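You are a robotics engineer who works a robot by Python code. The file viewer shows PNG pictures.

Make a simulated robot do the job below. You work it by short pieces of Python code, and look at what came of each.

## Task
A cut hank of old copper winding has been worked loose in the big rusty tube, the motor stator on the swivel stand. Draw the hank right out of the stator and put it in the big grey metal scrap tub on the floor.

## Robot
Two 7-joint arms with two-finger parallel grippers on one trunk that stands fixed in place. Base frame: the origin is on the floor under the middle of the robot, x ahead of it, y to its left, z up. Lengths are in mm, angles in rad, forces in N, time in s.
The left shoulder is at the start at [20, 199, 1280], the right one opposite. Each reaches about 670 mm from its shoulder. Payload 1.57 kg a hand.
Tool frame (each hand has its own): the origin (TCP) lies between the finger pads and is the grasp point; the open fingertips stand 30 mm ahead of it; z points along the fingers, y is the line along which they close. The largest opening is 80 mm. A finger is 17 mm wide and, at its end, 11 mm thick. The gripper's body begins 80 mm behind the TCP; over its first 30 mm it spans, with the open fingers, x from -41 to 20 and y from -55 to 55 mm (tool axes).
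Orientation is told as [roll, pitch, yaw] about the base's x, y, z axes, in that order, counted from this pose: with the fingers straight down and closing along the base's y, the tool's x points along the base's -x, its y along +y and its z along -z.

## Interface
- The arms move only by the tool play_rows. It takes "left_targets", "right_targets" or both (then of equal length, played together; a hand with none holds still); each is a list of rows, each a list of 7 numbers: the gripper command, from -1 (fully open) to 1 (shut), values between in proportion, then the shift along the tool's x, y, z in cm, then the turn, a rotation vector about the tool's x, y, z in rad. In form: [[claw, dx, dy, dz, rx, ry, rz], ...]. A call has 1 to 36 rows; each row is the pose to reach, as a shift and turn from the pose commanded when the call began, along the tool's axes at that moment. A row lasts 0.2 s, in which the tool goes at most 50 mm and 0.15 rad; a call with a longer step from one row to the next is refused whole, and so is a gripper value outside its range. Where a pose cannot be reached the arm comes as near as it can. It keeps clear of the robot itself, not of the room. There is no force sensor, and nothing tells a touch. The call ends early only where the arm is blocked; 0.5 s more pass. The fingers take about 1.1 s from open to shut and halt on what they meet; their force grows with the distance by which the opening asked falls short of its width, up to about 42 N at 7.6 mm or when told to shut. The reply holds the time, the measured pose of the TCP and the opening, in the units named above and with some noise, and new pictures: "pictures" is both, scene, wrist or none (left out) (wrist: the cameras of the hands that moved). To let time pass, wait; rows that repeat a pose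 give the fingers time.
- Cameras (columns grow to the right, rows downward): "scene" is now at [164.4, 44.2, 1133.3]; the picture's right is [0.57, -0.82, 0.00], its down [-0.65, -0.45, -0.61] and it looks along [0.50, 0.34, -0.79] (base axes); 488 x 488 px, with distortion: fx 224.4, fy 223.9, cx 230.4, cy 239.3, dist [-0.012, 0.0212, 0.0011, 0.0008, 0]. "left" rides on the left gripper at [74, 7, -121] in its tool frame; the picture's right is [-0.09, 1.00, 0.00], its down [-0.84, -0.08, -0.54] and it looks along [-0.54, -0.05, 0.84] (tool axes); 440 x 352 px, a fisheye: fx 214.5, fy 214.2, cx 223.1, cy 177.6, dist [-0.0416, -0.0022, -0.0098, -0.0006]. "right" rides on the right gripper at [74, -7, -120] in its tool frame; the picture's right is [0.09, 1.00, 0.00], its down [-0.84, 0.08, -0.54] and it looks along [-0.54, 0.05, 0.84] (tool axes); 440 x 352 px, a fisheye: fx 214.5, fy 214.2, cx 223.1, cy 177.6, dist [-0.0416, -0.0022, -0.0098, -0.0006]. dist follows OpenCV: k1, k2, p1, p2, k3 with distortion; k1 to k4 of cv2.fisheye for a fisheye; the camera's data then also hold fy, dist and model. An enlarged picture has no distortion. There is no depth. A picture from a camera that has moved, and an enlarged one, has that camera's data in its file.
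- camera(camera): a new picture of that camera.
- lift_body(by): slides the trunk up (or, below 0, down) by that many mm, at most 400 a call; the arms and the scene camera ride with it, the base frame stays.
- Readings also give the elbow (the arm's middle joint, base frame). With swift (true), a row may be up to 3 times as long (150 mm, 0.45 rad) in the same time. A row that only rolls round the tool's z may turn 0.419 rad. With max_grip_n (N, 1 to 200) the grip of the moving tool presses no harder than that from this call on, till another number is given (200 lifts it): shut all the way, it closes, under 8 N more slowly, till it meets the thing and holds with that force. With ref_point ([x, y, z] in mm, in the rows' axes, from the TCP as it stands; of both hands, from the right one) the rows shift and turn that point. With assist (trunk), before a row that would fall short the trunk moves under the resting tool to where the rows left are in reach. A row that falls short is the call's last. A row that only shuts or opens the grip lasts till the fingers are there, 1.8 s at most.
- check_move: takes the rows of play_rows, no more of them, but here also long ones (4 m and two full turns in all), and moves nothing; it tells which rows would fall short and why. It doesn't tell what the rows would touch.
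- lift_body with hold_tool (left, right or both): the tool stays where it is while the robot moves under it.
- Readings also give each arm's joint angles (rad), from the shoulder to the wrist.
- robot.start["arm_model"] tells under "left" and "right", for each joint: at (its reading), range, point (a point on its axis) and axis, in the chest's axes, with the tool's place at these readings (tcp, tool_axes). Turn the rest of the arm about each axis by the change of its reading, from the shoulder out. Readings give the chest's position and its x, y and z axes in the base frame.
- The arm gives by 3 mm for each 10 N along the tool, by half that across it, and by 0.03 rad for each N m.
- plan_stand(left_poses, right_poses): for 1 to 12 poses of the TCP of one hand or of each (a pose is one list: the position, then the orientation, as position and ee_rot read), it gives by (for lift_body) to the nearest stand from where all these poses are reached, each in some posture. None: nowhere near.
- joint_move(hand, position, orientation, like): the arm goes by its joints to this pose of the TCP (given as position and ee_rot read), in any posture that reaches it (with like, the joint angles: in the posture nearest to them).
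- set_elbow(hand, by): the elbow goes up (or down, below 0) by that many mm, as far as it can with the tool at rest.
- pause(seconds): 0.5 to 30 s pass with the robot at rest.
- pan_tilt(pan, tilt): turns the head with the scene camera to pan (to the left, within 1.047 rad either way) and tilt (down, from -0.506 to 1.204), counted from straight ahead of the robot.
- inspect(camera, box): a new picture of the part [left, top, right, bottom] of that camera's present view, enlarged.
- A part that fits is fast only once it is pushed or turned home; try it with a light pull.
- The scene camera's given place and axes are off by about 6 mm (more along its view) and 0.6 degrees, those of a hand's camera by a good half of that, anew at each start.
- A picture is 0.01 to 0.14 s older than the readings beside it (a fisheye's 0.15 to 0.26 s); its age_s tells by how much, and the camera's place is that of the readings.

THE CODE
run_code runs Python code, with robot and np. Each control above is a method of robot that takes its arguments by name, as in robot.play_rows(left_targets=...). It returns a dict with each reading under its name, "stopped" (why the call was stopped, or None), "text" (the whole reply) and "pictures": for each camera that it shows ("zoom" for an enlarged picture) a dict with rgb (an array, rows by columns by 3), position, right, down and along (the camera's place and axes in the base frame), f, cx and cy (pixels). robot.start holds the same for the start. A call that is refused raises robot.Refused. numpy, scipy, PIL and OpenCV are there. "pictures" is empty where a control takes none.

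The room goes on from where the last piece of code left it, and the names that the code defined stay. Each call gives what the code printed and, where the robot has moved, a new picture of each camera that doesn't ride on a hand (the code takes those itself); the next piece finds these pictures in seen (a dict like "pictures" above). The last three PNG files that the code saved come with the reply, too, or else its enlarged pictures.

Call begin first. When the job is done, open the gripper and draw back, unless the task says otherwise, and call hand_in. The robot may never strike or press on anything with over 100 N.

Request:
begin()

```text
The code runs in /workdir/runs/start0.
clock: 0.0
left_position: [288.6, 360.6, 1093.5]
left_ee_rot: [0.001, 0.001, 0.001]
left_gripper_width: 79.9
left_joint angles: [0.73, 1.312, -0.492, 1.876, 1.459, -1.868, 0.438]
left_elbow: [85.0, 426.2, 1241.0]
right_position: [293.3, 34.7, 1155.8]
right_ee_rot: [-0.001, 0.0, 0.001]
right_gripper_width: 79.9
right_joint angles: [1.655, 0.012, -1.316, 1.52, -1.497, 1.829, -1.613]
right_elbow: [257.6, -174.7, 1305.2]
trunk travel left (down, up): [-655.0, 585.0]
chest position: [-0.4, -0.1, 1280.2]
chest axes: [[1.0, 0.0, 0.0], [0.0, 1.0, 0.0], [0.0, 0.0, 1.0]]
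head pan, tilt: [0.602, 0.916]
at 0 s; pictures: scene
```

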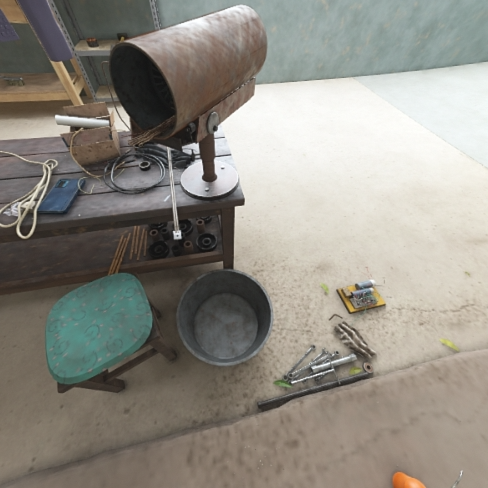

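```python
from PIL import Image
import cv2
print(robot.start.keys())
for k,v in robot.start.items():
    if k not in ('pictures',): print(k, v)
def save(p,name,s=1):
    im=Image.fromarray(p['rgb'])
    if s!=1: im=im.resize((int(im.width*s),int(im.height*s)),Image.LANCZOS)
    im.save(name)
def meta(p): return {k:v for k,v in p.items() if k!='rgb'}
r=robot.inspect(camera='scene',box=[90,20,270,200]); Z0=r['pictures']['zoom']; save(Z0,'z0.png'); print(meta(Z0),Z0['rgb'].shape)
r=robot.camera(camera='left'); L0=r['pictures']['left']; save(L0,'l0.png',2); print(meta(L0))
r=robot.camera(camera='right'); R0=r['pictures']['right']; save(R0,'r0.png',2); print(meta(R0))
```

```text
dict_keys(['stopped', 'text', 'clock', 'left_position', 'left_ee_rot', 'left_gripper_width', 'left_joint angles', 'left_elbow', 'right_position', 'right_ee_rot', 'right_gripper_width', 'right_joint angles', 'right_elbow', 'trunk travel left (down, up)', 'chest position', 'chest axes', 'head pan, tilt', 'pictures', 'arm_model'])
stopped None
text clock: 0.0
left_position: [288.6, 360.6, 1093.5]
left_ee_rot: [0.001, 0.001, 0.001]
left_gripper_width: 79.9
left_joint angles: [0.73, 1.312, -0.492, 1.876, 1.459, -1.868, 0.438]
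left_elbow: [85.0, 426.2, 1241.0]
right_position: [293.3, 34.7, 1155.8]
right_ee_rot: [-0.001, 0.0, 0.001]
right_gripper_width: 79.9
right_joint angles: [1.655, 0.012, -1.316, 1.52, -1.497, 1.829, -1.613]
right_elbow: [257.6, -174.7, 1305.2]
trunk travel left (down, up): [-655.0, 585.0]
chest position: [-0.4, -0.1, 1280.2]
chest axes: [[1.0, 0.0, 0.0], [0.0, 1.0, 0.0], [0.0, 0.0, 1.0]]
head pan, tilt: [0.602, 0.916]
clock 0.0
left_position [288.6, 360.6, 1093.5]
left_ee_rot [0.001, 0.001, 0.001]
left_gripper_width 79.9
left_joint angles [0.73, 1.312, -0.492, 1.876, 1.459, -1.868, 0.438]
left_elbow [85.0, 426.2, 1241.0]
right_position [293.3, 34.7, 1155.8]
right_ee_rot [-0.001, 0.0, 0.001]
right_gripper_width 79.9
right_joint angles [1.655, 0.012, -1.316, 1.52, -1.497, 1.829, -1.613]
right_elbow [257.6, -174.7, 1305.2]
trunk travel left (down, up) [-655.0, 585.0]
chest position [-0.4, -0.1, 1280.2]
chest axes [[1.0, 0.0, 0.0], [0.0, 1.0, 0.0], [0.0, 0.0, 1.0]]
head pan, tilt [0.602, 0.916]
arm_model {'left': {'at': [0.72867, 1.31319, -0.49166, 1.87675, 1.45944, -1.86768, 0.43825], 'range': [[-1.15192, 2.96706], [-0.40143, 2.56563], [-2.56563, 2.56563], [0.03491, 2.51327], [-2.86234, 2.86234], [-2.00713, 2.00713], [-3.00197, 3.00197]], 'point': [[20.0, 137.8, 0.0], [20.0, 198.9, 0.0], [32.2, 268.3, -13.6], [85.8, 427.1, -39.0], [158.8, 421.6, -21.2], [288.8, 360.7, 22.7], [288.8, 360.6, -32.3]], 'axis': [[0.0, -1.0, 0.0], [0.7461, 0.0, 0.6659], [-0.1696, -0.967, 0.1901], [0.2155, -0.2246, -0.9503], [-0.8659, 0.406, -0.2923], [-0.4247, -0.9053, 0.0008], [0.0006, 0.0006, 1.0]], 'slides': [False, False, False, False, False, False, False], 'tcp': [288.7, 360.5, -187.3], 'tool_axes': [[-1.0, 0.0004, 0.0006], [0.0004, 1.0, -0.0006], [-0.0006, -0.0006, -1.0]]}, 'right': {'at': [1.65387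, 0.01152, -1.31633, 1.52053, -1.49802, 1.82945, -1.61251], 'range': [[-1.15192, 2.96706], [-0.40143, 2.56563], [-2.56563, 2.56563], [0.03491, 2.51327], [-2.86234, 2.86234], [-2.00713, 2.00713], [-3.00197, 3.00197]], 'point': [[20.0, -137.8, 0.0], [20.0, -198.9, 0.0], [91.5, -199.8, 6.0], [258.1, -176.3, 26.4], [287.0, -109.6, 46.3], [293.1, 35.4, 84.7], [293.1, 35.4, 29.7]], 'axis': [[0.0, -1.0, 0.0], [0.0829, 0.0, -0.9966], [0.9965, -0.0114, 0.0829], [-0.0831, -0.2517, 0.9642], [0.0402, 0.9659, 0.2556], [-0.9991, 0.0415, 0.0001], [-0.0001, -0.0001, -1.0]], 'slides': [False, False, False, False, False, False, False], 'tcp': [293.0, 35.4, -125.3], 'tool_axes': [[-1.0, -0.0002, 0.0001], [-0.0002, 1.0, -0.0001], [-0.0001, -0.0001, -1.0]]}}
{'position': array([ 164.4,   44.2, 1133.3]), 'right': array([ 0.5658, -0.8246,  0.    ]), 'down': array([-0.654 , -0.4488, -0.609 ]), 'along': array([ 0.5021,  0.3446, -0.7932]), 'f': 606.7, 'cx': 380.7, 'cy': 592.6, 'age_s': 0.072} (488, 488, 3)
{'position': array([ 215.4,  367.2, 1214.5]), 'right': array([9.190e-02, 9.957e-01, 2.000e-04]), 'down': array([ 0.8377, -0.0776,  0.5407]), 'along': array([ 0.5384, -0.0495, -0.8413]), 'f': 214.5, 'cx': 223.1, 'cy': 177.6, 'fy': 214.2, 'dist': array([-0.0416, -0.0022, -0.0098, -0.0006]), 'model': 'fisheye', 'age_s': 0.217}
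{'position': array([ 219.9,   28.6, 1276.1]), 'right': array([-9.090e-02,  9.958e-01, -6.000e-04]), 'down': array([0.8366, 0.0767, 0.5423]), 'along': array([ 0.5401,  0.0488, -0.8401]), 'f': 214.5, 'cx': 223.1, 'cy': 177.6, 'fy': 214.2, 'dist': array([-0.0416, -0.0022, -0.0098, -0.0006]), 'model': 'fisheye', 'age_s': 0.199}
at 0 s; pictures: z0.png, l0.png, r0.png
```

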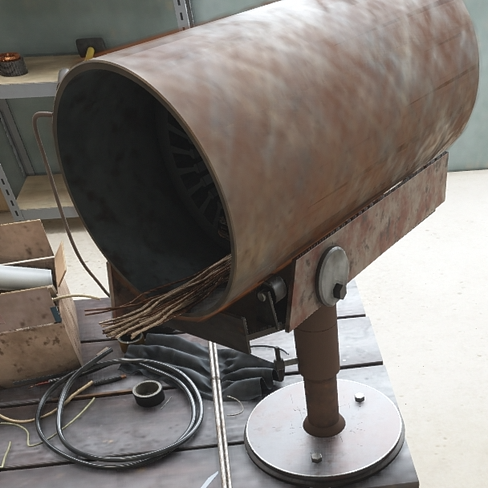

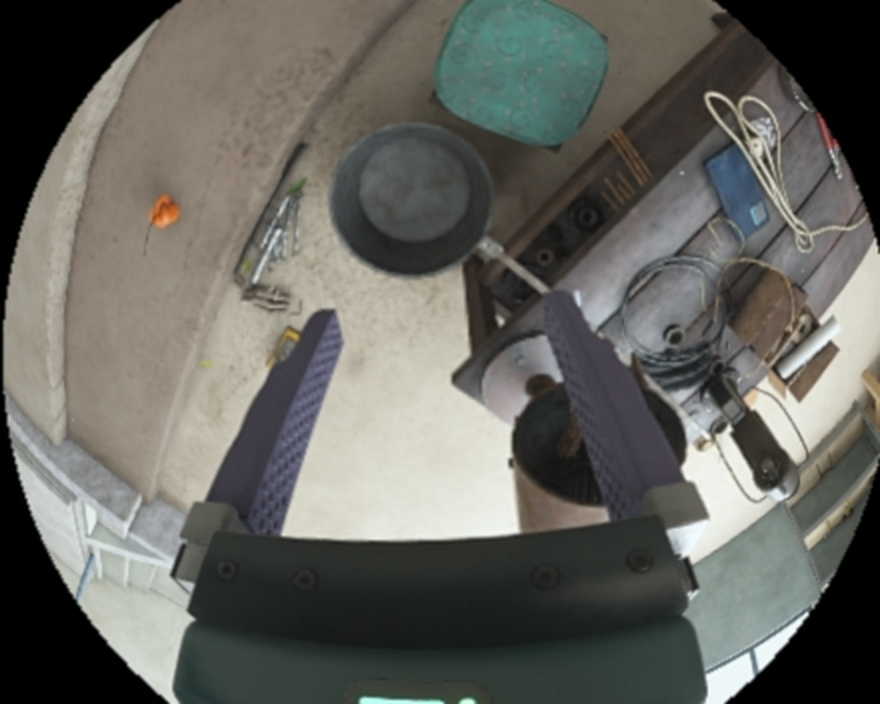

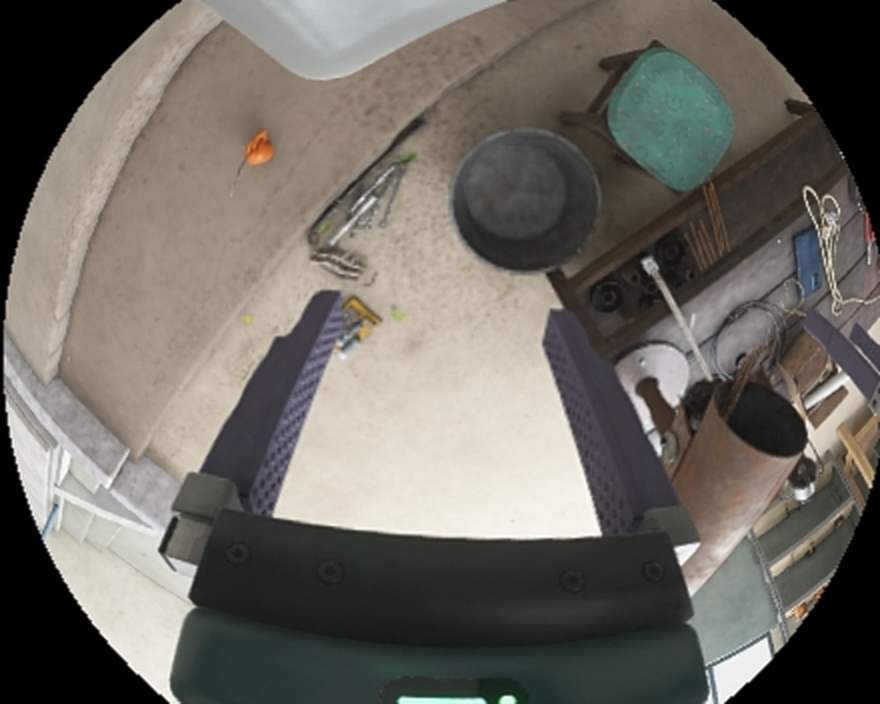

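```python
r=robot.inspect(camera='scene',box=[115,90,195,170]); Z1=r['pictures']['zoom']; save(Z1,'z1.png',2); print(meta(Z1),Z1['rgb'].shape)
r=robot.inspect(camera='right',box=[330,150,420,240]); Z2=r['pictures']['zoom']; save(Z2,'z2.png',2); print(meta(Z2),Z2['rgb'].shape)
r=robot.inspect(camera='left',box=[245,160,355,270]); Z3=r['pictures']['zoom']; save(Z3,'z3.png',2); print(meta(Z3),Z3['rgb'].shape)
S0=robot.start['pictures']['scene']; print(meta(S0))
```

```text
{'position': array([ 164.4,   44.2, 1133.3]), 'right': array([ 0.5658, -0.8246,  0.    ]), 'down': array([-0.654 , -0.4488, -0.609 ]), 'along': array([ 0.5021,  0.3446, -0.7932]), 'f': 1359.0, 'cx': 702.0, 'cy': 909.5, 'age_s': 0.072} (488, 488, 3)
{'position': array([ 219.9,   28.6, 1276.1]), 'right': array([-9.090e-02,  9.958e-01, -6.000e-04]), 'down': array([0.8366, 0.0767, 0.5423]), 'along': array([ 0.5401,  0.0488, -0.8401]), 'f': 437.2, 'cx': -241.8, 'cy': 156.5, 'age_s': 0.199} (440, 440, 3)
{'position': array([ 215.4,  367.2, 1214.5]), 'right': array([9.190e-02, 9.957e-01, 2.000e-04]), 'down': array([ 0.8377, -0.0776,  0.5407]), 'along': array([ 0.5384, -0.0495, -0.8413]), 'f': 633.1, 'cx': -65.2, 'cy': 73.3, 'age_s': 0.217} (440, 440, 3)
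{'position': array([ 164.4,   44.2, 1133.3]), 'right': array([ 0.5658, -0.8246,  0.    ]), 'down': array([-0.654 , -0.4488, -0.609 ]), 'along': array([ 0.5021,  0.3446, -0.7932]), 'f': 224.4, 'cx': 230.4, 'cy': 239.3, 'fy': 223.9, 'dist': array([-0.012 ,  0.0212,  0.0011,  0.0008,  0.    ]), 'model': 'radial', 'age_s': 0.072}
at 0 s; pictures: z1.png, z2.png, z3.png
```

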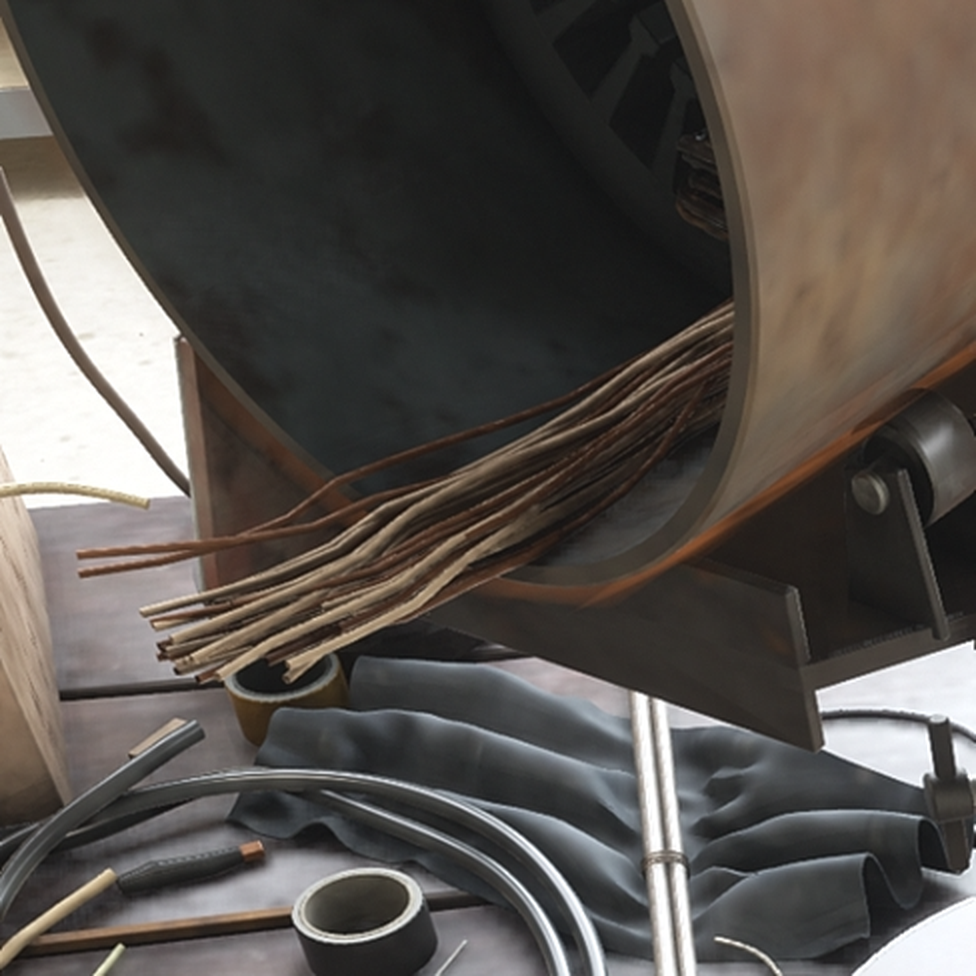

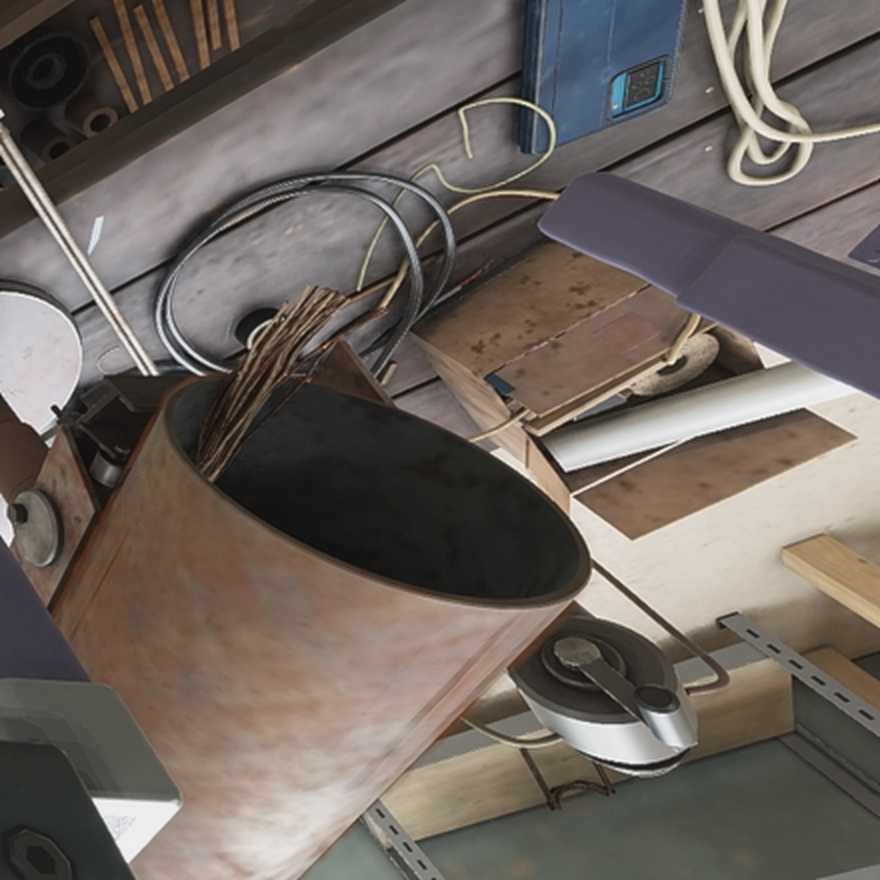

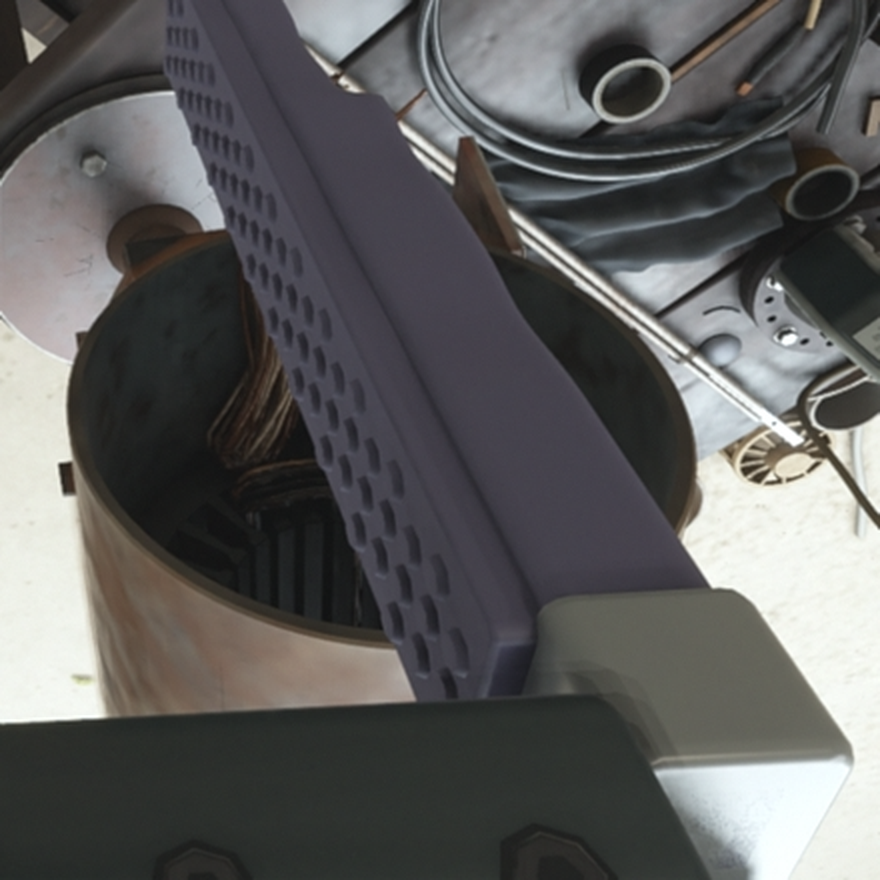

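```python
from scipy.spatial.transform import Rotation as Rot
from scipy.optimize import least_squares
def ray(p,u,v):
    m=p.get('model')
    if m is None:
        x=(u-p['cx'])/p['f']; y=(v-p['cy'])/p['f']
    else:
        K=np.array([[p['f'],0,p['cx']],[0,p['fy'],p['cy']],[0,0,1.]])
        pt=np.array([[[u,v]]],float)
        if m=='fisheye':
            xd=(u-p['cx'])/p['f']; yd=(v-p['cy'])/p['fy']; td=np.hypot(xd,yd); k=p['dist']; t=td
            for i in range(30):
                t=td/(1+k[0]*t**2+k[1]*t**4+k[2]*t**6+k[3]*t**8)
            s=np.sin(t)/max(td,1e-9)
            d=xd*s*p['right']+yd*s*p['down']+np.cos(t)*p['along']
            return np.array(p['position'],float),d/np.linalg.norm(d)
        x,y=cv2.undistortPoints(pt,K,np.array(p['dist'],float))[0,0]
    d=x*np.array(p['right'])+y*np.array(p['down'])+np.array(p['along'])
    return np.array(p['position'],float),d/np.linalg.norm(d)
def proj(p,X):
    X=np.atleast_2d(np.array(X,float))-p['position']
    c=np.stack([X@p['right'],X@p['down'],X@p['along']],1)
    m=p.get('model')
    if m is None:
        return np.stack([p['cx']+p['f']*c[:,0]/c[:,2],p['cy']+p['f']*c[:,1]/c[:,2]],1)
    if m=='fisheye':
        r=np.hypot(c[:,0],c[:,1]); t=np.arctan2(r,c[:,2]); k=p['dist']
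        td=t*(1+k[0]*t**2+k[1]*t**4+k[2]*t**6+k[3]*t**8)
        return np.stack([p['cx']+p['f']*td*c[:,0]/r,p['cy']+p['fy']*td*c[:,1]/r],1)
    K=np.array([[p['f'],0,p['cx']],[0,p['fy'],p['cy']],[0,0,1.]])
    return cv2.projectPoints(c.reshape(-1,1,3),np.zeros(3),np.zeros(3),K,np.array(p['dist'],float))[0].reshape(-1,2)
def tri(*obs):
    A=np.zeros((3,3));b=np.zeros(3);rs=[]
    for p,u,v in obs:
        o,d=ray(p,u,v); M=np.eye(3)-np.outer(d,d); A+=M; b+=M@o; rs.append((o,M))
    X=np.linalg.solve(A,b)
    return X.round(1),[round(float(np.linalg.norm(M@(X-o))),1) for o,M in rs]
def onz(p,u,v,z):
    o,d=ray(p,u,v); return (o+d*(z-o[2])/d[2]).round(1)
np.set_printoptions(suppress=True,precision=3)
print('hank end',tri((Z1,210/2,655/2),(Z2,322/2,298/2)))
print('tape',tri((Z1,360/2,905/2),(Z3,633/2,90/2)))
print('corner plate',tri((Z1,180/2,338/2),(Z3,468/2,138/2),(Z2,345/2,342/2)))
mouth=[(Z0,u,v) for u,v in [(54,120),(62,85),(95,61),(130,69),(170,101),(205,155),(228,215),(234,265),(225,302),(200,320),(130,280),(90,230),(63,170)]]
mouth+=[(Z2,u/2,v/2) for u,v in [(163,412),(180,460),(250,522),(350,572),(450,601),(530,606),(578,590),(592,562),(560,505),(500,455),(400,408),(210,375)]]
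mouth+=[(Z3,u/2,v/2) for u,v in [(68,410),(85,490),(150,560),(250,612),(370,646),(697,470),(675,385),(600,300),(100,320),(150,265)]]
def circ_res(x,obs):
    c=x[:3]; n=np.array([np.cos(x[3])*np.cos(x[4]),np.sin(x[3])*np.cos(x[4]),np.sin(x[4])]); R=x[5]
    e1=np.cross(n,[0,0,1.]) if abs(n[2])<.9 else np.cross(n,[1,0,0.]); e1/=np.linalg.norm(e1); e2=np.cross(n,e1)
    t=np.linspace(0,2*np.pi,1500); P=c+R*(np.outer(np.cos(t),e1)+np.outer(np.sin(t),e2))
    res=[]
    for p,u,v in obs:
        o,d=ray(p,u,v); Q=P-o; res.append(np.min(np.linalg.norm(Q-np.outer(Q@d,d),axis=1)))
    return np.array(res)
s=least_squares(circ_res,[420,450,950,3.14,0.1,90],args=(mouth,),diff_step=1e-3,x_scale=[10,10,10,.1,.1,10]); print(s.x,s.fun.round(1))
tub=[(S0,u,v) for u,v in [(177,318),(187,288),(205,274),(228,269),(255,281),(271,302),(272,325),(258,351),(225,366),(192,352)]]
tub+=[(L0,u/2,v/2) for u,v in [(330,200),(350,150),(410,122),(470,145),(494,200),(470,254),(415,277),(355,255)]]
tub+=[(R0,u/2,v/2) for u,v in [(451,200),(470,150),(525,128),(580,150),(601,200),(580,252),(528,273),(472,250)]]
def tubres(x): 
    res=[]
    for p,u,v in tub:
        X=onz(p,u,v,x[2]); res.append(np.hypot(X[0]-x[0],X[1]-x[1])-x[3])
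    return np.array(res)
s2=least_squares(tubres,[350,200,200,180],diff_step=1e-2); print(s2.x,s2.fun.round(1))
```

```text
hank end (array([433. , 495.3, 865.6]), [0.7, 0.7])
tape (array([597. , 744.5, 625.4]), [2.5, 2.5])
corner plate (array([452.6, 521.3, 888.8]), [19.2, 16.6, 15.5])
[489.798 485.166 943.853   3.22    0.001  84.632] [1.5 1.  1.3 1.8 1.5 0.8 1.8 2.  0.5 1.6 2.7 1.  0.2 0.3 1.9 2.4 1.6 0.7
 0.4 1.2 0.8 0.3 0.9 0.5 0.7 0.6 0.6 0.8 2.6 2.  0.9 0.1 1.5 0.6 2.3]
[431.206 260.403 179.65  203.489] [-2.8 -0.6 -0.3  4.5 -1.6  6.7  4.4  2.9  4.6 -2.2 -0.8 -0.7  2.4  1.5
 -0.2 -4.1 -5.1 -4.4 -3.6 -0.2 -3.6 -0.9  1.   5.   1.3 -3.3]
at 0 s; pictures: none, as the robot has not moved
```

```python
R0m=np.diag([-1.,1,-1])
def Rm(rpy): return Rot.from_euler('xyz',rpy).as_matrix()@R0m
def rpy_of(R): return Rot.from_matrix(R@R0m).as_euler('xyz')
state={}
def upd(r):
    for k,v in r.items():
        if k not in('pictures','text'): state[k]=v
    return r
upd(robot.start)
grip={'left':-1,'right':-1}
def mkrows(hand,poses,step=35,astep=0.1,g=None):
    p0=np.array(state[hand+'_position'],float); Ra=Rm(state[hand+'_ee_rot'])
    rows=[]; pp,Rp=p0,Ra
    g=grip[hand] if g is None else g
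    for p,rpy in poses:
        p=np.array(p,float); R=Rm(rpy)
        rv=Rot.from_matrix(Rp.T@R).as_rotvec()
        n=max(1,int(np.ceil(max(np.linalg.norm(p-pp)/step,np.linalg.norm(rv)/astep))))
        for i in range(1,n+1):
            q=pp+(p-pp)*i/n; Rq=Rp@Rot.from_rotvec(rv*i/n).as_matrix()
            rows.append([g]+list(Ra.T@(q-p0)/10)+list(Rot.from_matrix(Ra.T@Rq).as_rotvec()))
        pp,Rp=p,R
    return [[float(x) for x in r] for r in rows]
def show(r,hand):
    print('t',r['clock'],'stopped',r['stopped'],hand,r[hand+'_position'],r[hand+'_ee_rot'],'w',r[hand+'_gripper_width'],'elbow',r[hand+'_elbow'],'chest',r['chest position'],'q',r[hand+'_joint angles'])
def go(hand,poses,step=35,astep=0.1,g=None,**kw):
    rows=mkrows(hand,poses,step,astep,g)
    if g is not None: grip[hand]=g
    r=upd(robot.play_rows(**{hand+'_targets':rows},**kw)); show(r,hand); return r
def chk(hand,poses,step=35,astep=0.1):
    r=robot.check_move(**{hand+'_targets':mkrows(hand,poses,step,astep)}); print(r['text']); return r
print('bench corner',onz(S0,243,197,600),'bench edge',onz(S0,0,238,600))
print('rod end',tri((S0,177,234),(L0,490/2,245/2),(R0,650/2,265/2)))
print('stool',tri((S0,100,322),(L0,522/2,65/2),(R0,670/2,117/2)))
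r=upd(robot.lift_body(by=-150)); show(r,'left')
chk('left',[([340,470,960],[0,-0.8,0.05])])
```

```text
bench corner [681.6 345.6 600. ] bench edge [117.2 847.  600. ]
rod end (array([419.8, 413.4, 610.7]), [1.4, 4.2, 3.0])
stool (array([120.9, 514.9, 396.3]), [8.1, 1.4, 7.5])
t 2.6 stopped None left [288.7, 360.9, 943.8] [0.001, 0.001, 0.001] w 79.9 elbow [87.6, 427.6, 1093.6] chest [-0.4, 0.4, 1131.9] q [0.721, 1.307, -0.482, 1.876, 1.454, -1.871, 0.438]
every row is in reach
at 3 s; pictures: scene
```

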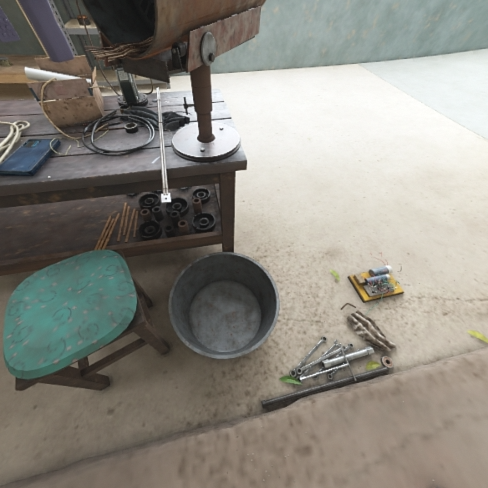

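```python
S1=seen['scene']
r=go('left',[([340,470,960],[0,-0.8,0.05])],pictures='wrist'); L1=r['pictures']['left']; save(L1,'l1.png',2)
r=upd(robot.pan_tilt(pan=0.85,tilt=0.45)); S2=r['pictures']['scene']; save(S2,'s2.png',2)
uv=proj(L1,[490,485,944])[0]; print(uv)
r=robot.inspect(camera='left',box=[int(uv[0]-80),int(uv[1]-80),int(uv[0]+80),int(uv[1]+80)]); Z4=r['pictures']['zoom']; save(Z4,'z4.png',2)
```

```text
t 5.4 stopped None left [340.8, 470.5, 959.9] [0.0, -0.799, 0.047] w 79.9 elbow [8.2, 395.9, 993.0] chest [-0.3, -0.8, 1130.7] q [-0.216, 0.897, 0.794, 1.874, 1.112, -1.375, -0.155]
[235.042 184.974]
at 7 s; pictures: scene, l1.png, s2.png, z4.png
```

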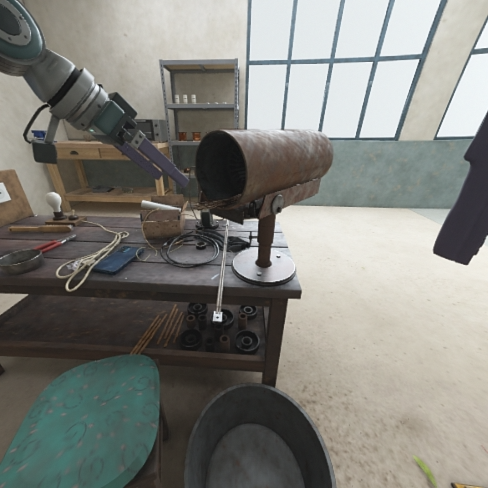

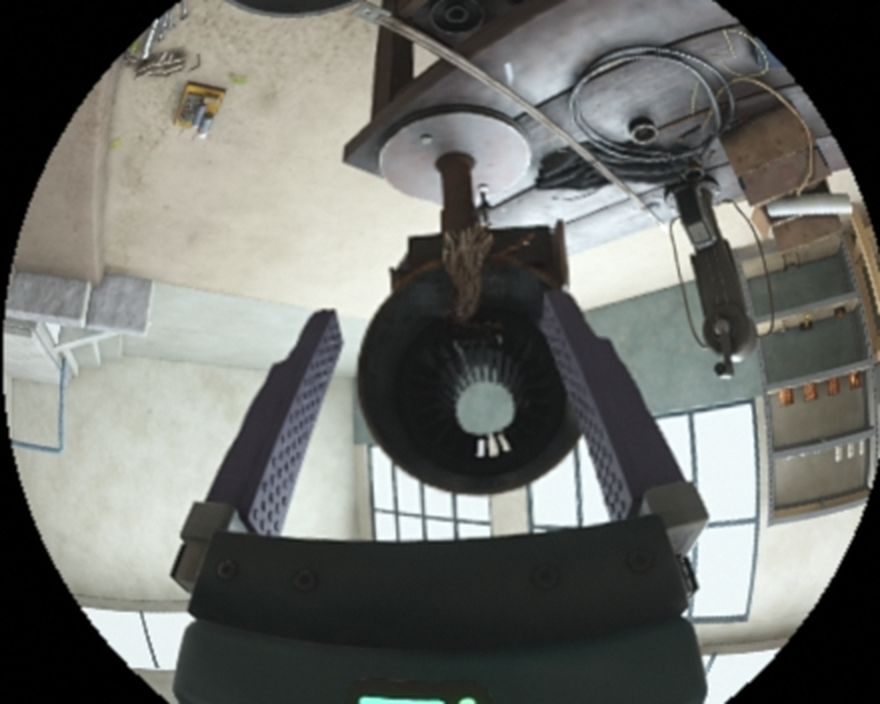

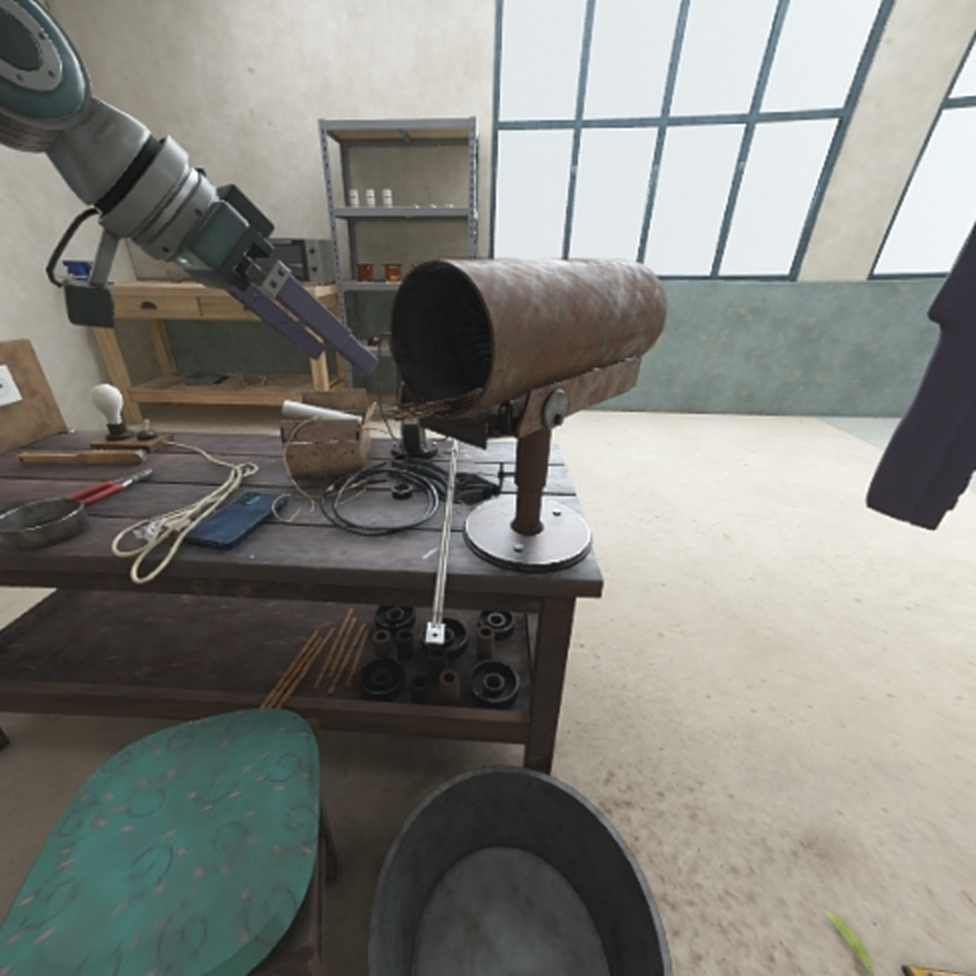

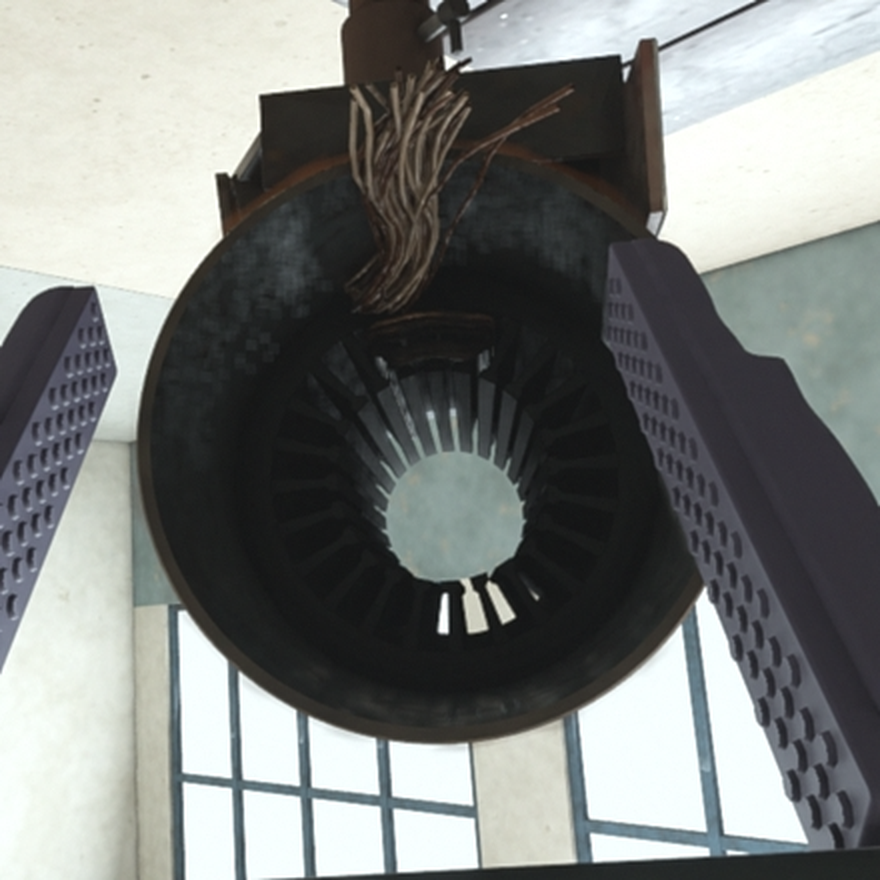

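```python
def gam(p,name,g=0.55,s=2):
    a=(255*(p['rgb']/255.)**g).astype(np.uint8); im=Image.fromarray(a); im=im.resize((int(im.width*s),int(im.height*s)),Image.LANCZOS); im.save(name)
r=robot.inspect(camera='left',box=[205,105,275,175]); Z5=r['pictures']['zoom']; gam(Z5,'z5.png')
r=robot.inspect(camera='scene',box=[180,160,260,240]); Z6=r['pictures']['zoom']; gam(Z6,'z6.png')
gam(Z3,'z3g.png')
```

```text
at 7 s; pictures: z5.png, z6.png, z3g.png
```

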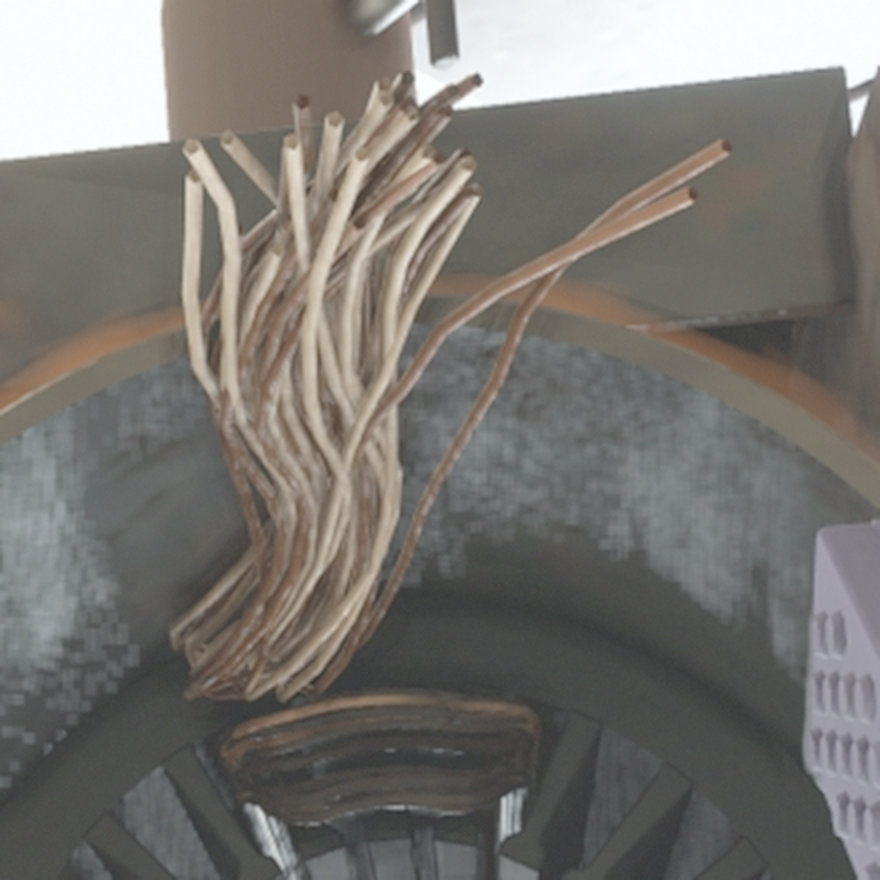

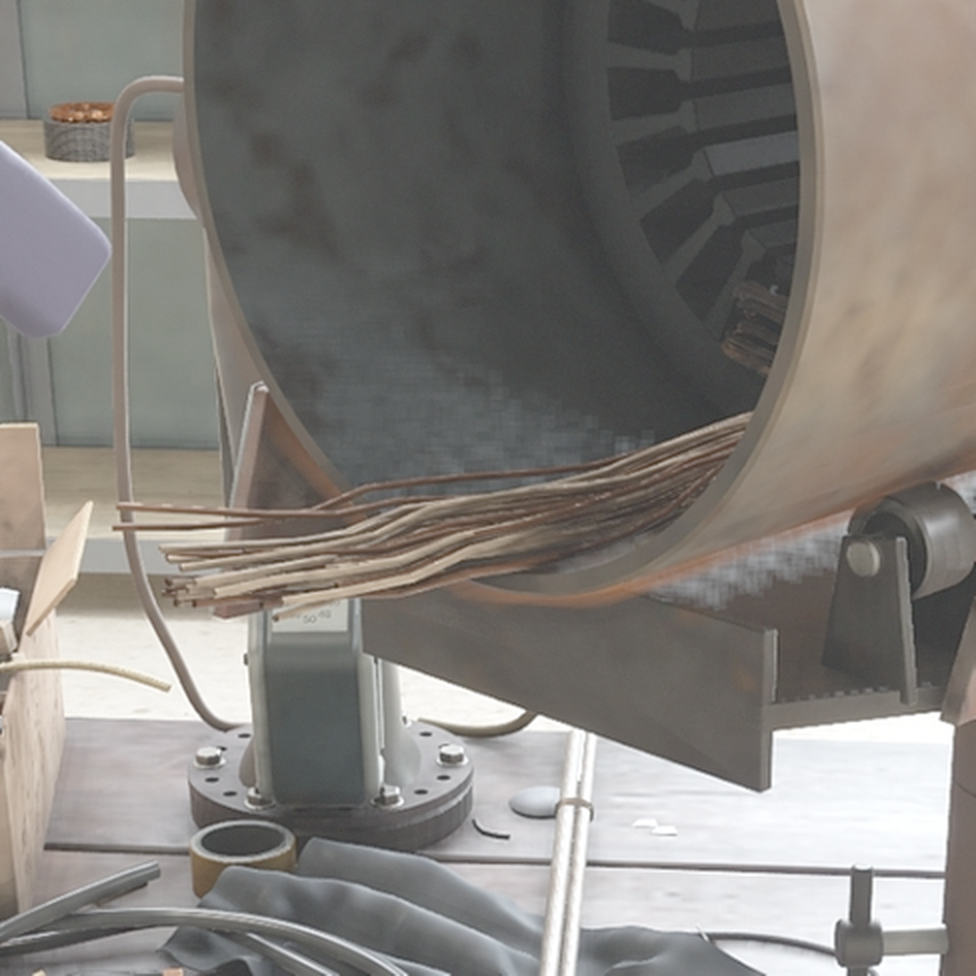

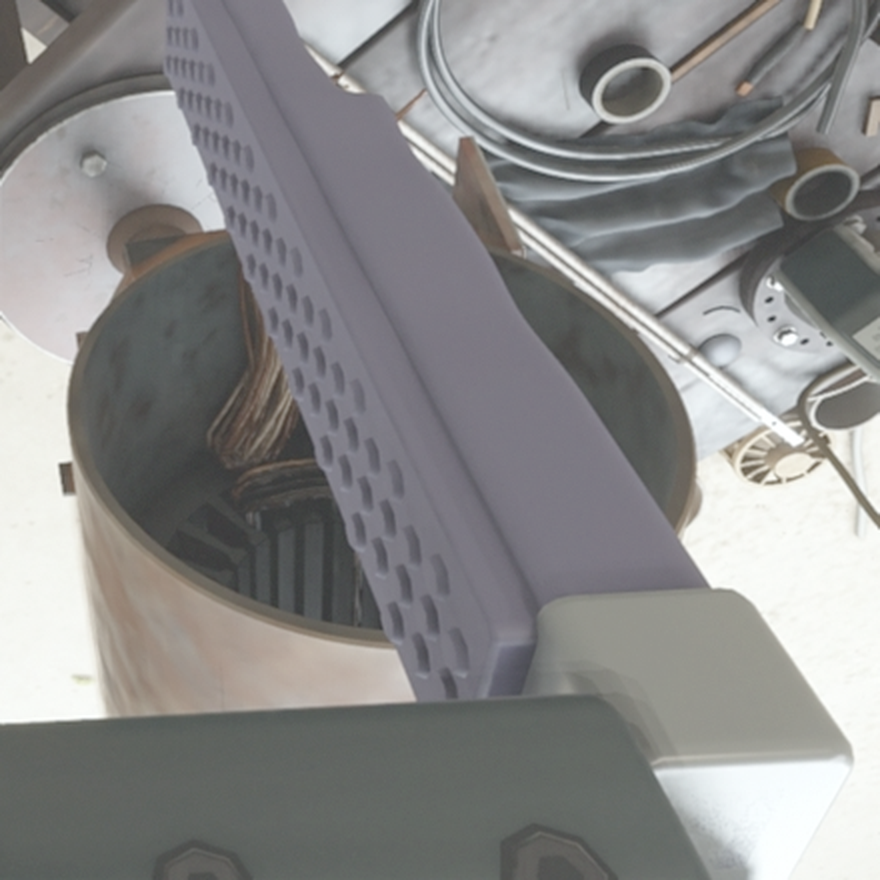

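```python
def T(*obs): return tri(*[(p,u/2,v/2) for p,u,v in obs])
print('stray1',T((Z5,727,147),(Z6,114,527),(Z1,80,574)))
print('stray2',T((Z5,692,195),(Z6,119,506),(Z1,78,553)))
print('near-right wire',T((Z5,192,148),(Z6,273,618),(Z1,288,679)))
print('left wire',T((Z5,472,190),(Z6,161,548),(Z1,141,611)))
print('end centre',T((Z5,365,130),(Z6,200,590),(Z1,205,655),(Z2,322,298)))
print('inner end',T((Z5,235,675),(Z3,232,455)))
print('coil corner',T((Z5,222,750),(Z3,232,495)))
# centre line of the hank from view Z5 crossed with the line in Z6/Z1
def cross(pa,ua,va,pb,poly):
    best=None
    poly=np.array(poly,float)
    for i in range(len(poly)-1):
        for t in np.linspace(0,1,60):
            q=poly[i]*(1-t)+poly[i+1]*t
            X,e=T((pa,ua,va),(pb,q[0],q[1]))
            if best is None or e[0]<best[1][0]: best=(X,e)
    return best
l5=[(365,130),(335,220),(305,300),(305,400),(330,480),(315,570),(270,640),(235,675)]
for u,v in [(200,590),(280,575),(360,562),(440,545),(520,525),(600,502),(680,470),(730,445)]:
    print((u,v),cross(Z6,u,v,Z5,l5))
l2=[(322,298),(290,335),(262,370),(235,415),(210,460)]
for u,v in [(205,655),(290,622),(380,578),(460,530),(540,482),(620,430),(700,380)]:
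    print((u,v),cross(Z1,u,v,Z5,l5))
print(Z5['f'],Z6['f'],Z5['position'],Z6['position'])
mouth2=mouth+[(Z4,u/2,v/2) for u,v in [(139,440),(160,330),(215,245),(300,180),(560,170),(640,230),(700,590),(600,700),(440,743),(300,710),(180,600)]]+[(Z6,u/2,v/2) for u,v in [(184,100),(210,260),(270,410),(560,592),(680,555),(770,425),(820,260),(822,120)]]
s=least_squares(circ_res,s.x,args=(mouth2,),diff_step=1e-3,x_scale=[10,10,10,.1,.1,10]); print(s.x,s.fun.round(1))
```

```text
stray1 (array([429.5, 523.9, 872.7]), [0.5, 0.8, 1.3])
stray2 (array([428.4, 519.8, 878.1]), [0.6, 0.9, 1.5])
near-right wire (array([430.9, 471.8, 867.7]), [0.4, 1.6, 1.7])
left wire (array([424. , 497.9, 876.6]), [1.0, 1.8, 0.9])
end centre (array([428.6, 489.6, 869. ]), [1.4, 2.3, 1.0, 2.7])
inner end (array([584.1, 472.1, 874.8]), [1.2, 1.2])
coil corner (array([595. , 469.8, 884.2]), [0.5, 0.5])
(200, 590) (array([425.7, 488.2, 869.1]), [0.6, 0.6])
(280, 575) (array([442.2, 486.5, 868.4]), [0.0, 0.0])
(360, 562) (array([459.1, 484.2, 868. ]), [0.0, 0.0])
(440, 545) (array([477.8, 483.3, 867.8]), [0.0, 0.0])
(520, 525) (array([498.6, 484. , 867.6]), [0.0, 0.0])
(600, 502) (array([522.6, 487.2, 867.1]), [0.0, 0.0])
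(680, 470) (array([543.7, 485.9, 870.3]), [0.0, 0.0])
(730, 445) (array([554.3, 481.9, 874.6]), [0.0, 0.0])
(205, 655) (array([426.6, 487.5, 871.2]), [0.0, 0.0])
(290, 622) (array([444.3, 485.6, 870. ]), [0.0, 0.0])
(380, 578) (array([464. , 482.9, 870.6]), [0.0, 0.0])
(460, 530) (array([484.7, 483.1, 871. ]), [0.0, 0.0])
(540, 482) (array([508. , 485.8, 869.9]), [0.0, 0.0])
(620, 430) (array([530.9, 486.2, 870.8]), [0.0, 0.0])
(700, 380) (array([551.5, 483.1, 873.6]), [0.0, 0.0])
1255.5 1361.8 [203.1 470.3 991.2] [ 163.9   73.1 1024.9]
[490.587 486.326 942.4     3.225   0.004  85.151] [1.5 1.4 2.  2.2 1.6 0.9 2.2 2.6 1.5 0.4 3.8 1.8 0.2 0.4 1.3 1.9 1.2 0.5
 0.4 1.  0.7 0.5 0.5 1.1 1.3 0.2 1.2 0.4 2.2 1.8 1.6 1.  0.4 0.5 2.1 0.9
 0.2 0.3 0.6 1.1 0.9 0.3 0.6 0.4 0.5 0.4 1.3 1.8 2.7 0.3 1.8 0.1 0.5 0.4]
at 7 s; pictures: none, as the robot has not moved
```

```python
print('plate low corner',T((Z6,765,790),(Z1,815,750),(Z4,260,96)))
print('left side plate top',T((Z6,258,385),(Z1,180,338),(Z4,660,215)))
G=np.array([457,485,868.]); ori=[0,-0.7,-0.08]
zt=Rm(ori)[:,2]; print(zt)
chk('left',[(G-60*zt,ori),(G,ori),(G+[0,0,15],ori),(G+[-150,-12,15],ori)])
r=go('left',[(G-60*zt,ori)],step=25,pictures='wrist'); L2=r['pictures']['left']
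r=robot.inspect(camera='left',box=[140,70,310,240]); Z7=r['pictures']['zoom']; gam(Z7,'z7.png',.7)
r=robot.inspect(camera='scene',box=[150,140,270,260]); Z8=r['pictures']['zoom']; gam(Z8,'z8.png',.7)
print(proj(Z7,[G,[427,489,869],[585,472,875]])*2)
```

```text
plate low corner (array([525.6, 440.4, 817.7]), [1.1, 1.7, 0.6])
left side plate top (array([488. , 558.9, 884.6]), [0.7, 1.4, 0.7])
[ 0.642 -0.051 -0.765]
every row is in reach
t 8.0 stopped None left [418.5, 489.2, 911.4] [-0.005, -0.701, -0.073] w 79.9 elbow [87.3, 405.9, 1025.9] chest [-0.4, -0.8, 1130.6] q [0.363, 1.035, 0.12, 1.253, 1.196, -1.211, -0.435]
[[425.353 398.065]
 [422.478 322.42 ]
 [445.478 595.086]]
at 8 s; pictures: scene, z7.png, z8.png
```

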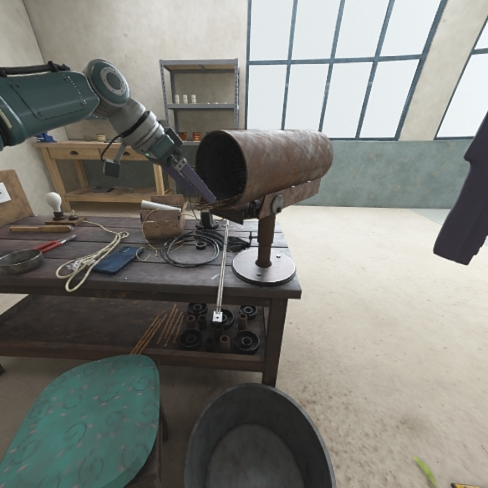

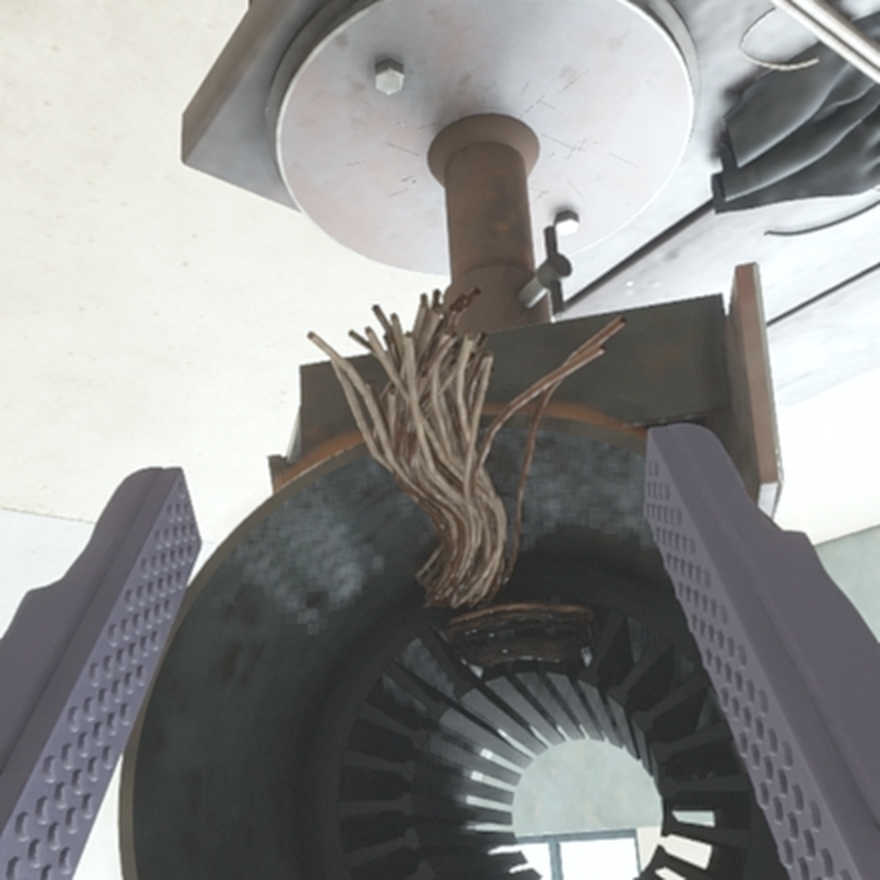

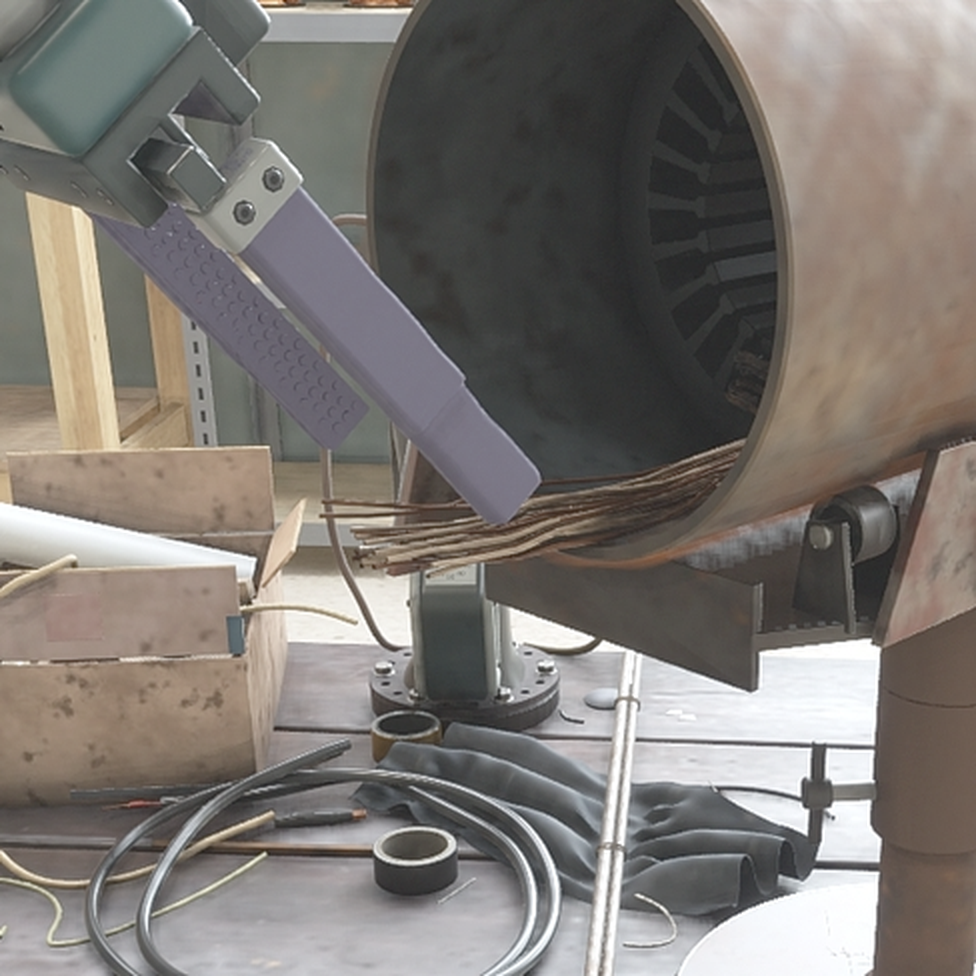

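```python
def toolpt(hand,pt): return np.array(state[hand+'_position'])+Rm(state[hand+'_ee_rot'])@np.array(pt,float)
print('tips in Z8',proj(Z8,[toolpt('left',[0,-45,30]),toolpt('left',[0,40,30])])*2)
print('tips in Z7',proj(Z7,[toolpt('left',[0,-40,30]),toolpt('left',[0,40,30])])*2)
print('stray1',T((Z5,727,147),(Z7,622,320),(Z6,114,527)))
G=np.array([457,484,869.])
r=go('left',[(G,ori)],step=15,pictures='wrist'); L3=r['pictures']['left']
r=robot.inspect(camera='left',box=[140,70,310,240]); Z9=r['pictures']['zoom']; gam(Z9,'z9.png',.7)
r=robot.inspect(camera='scene',box=[170,160,260,250]); Z10=r['pictures']['zoom']; gam(Z10,'z10.png',.7)
```

```text
tips in Z8 [[499.523 515.787]
 [343.331 449.59 ]]
tips in Z7 [[212.417 467.999]
 [652.854 430.788]]
stray1 (array([429.2, 523.5, 872.2]), [0.2, 0.1, 0.2])
t 9.2 stopped None left [457.1, 481.7, 870.7] [-0.006, -0.702, -0.083] w 79.9 elbow [129.9, 383.7, 1019.0] chest [-0.3, -0.9, 1130.6] q [0.616, 0.883, -0.052, 0.942, 1.107, -1.108, -0.597]
at 9 s; pictures: scene, z9.png, z10.png
```

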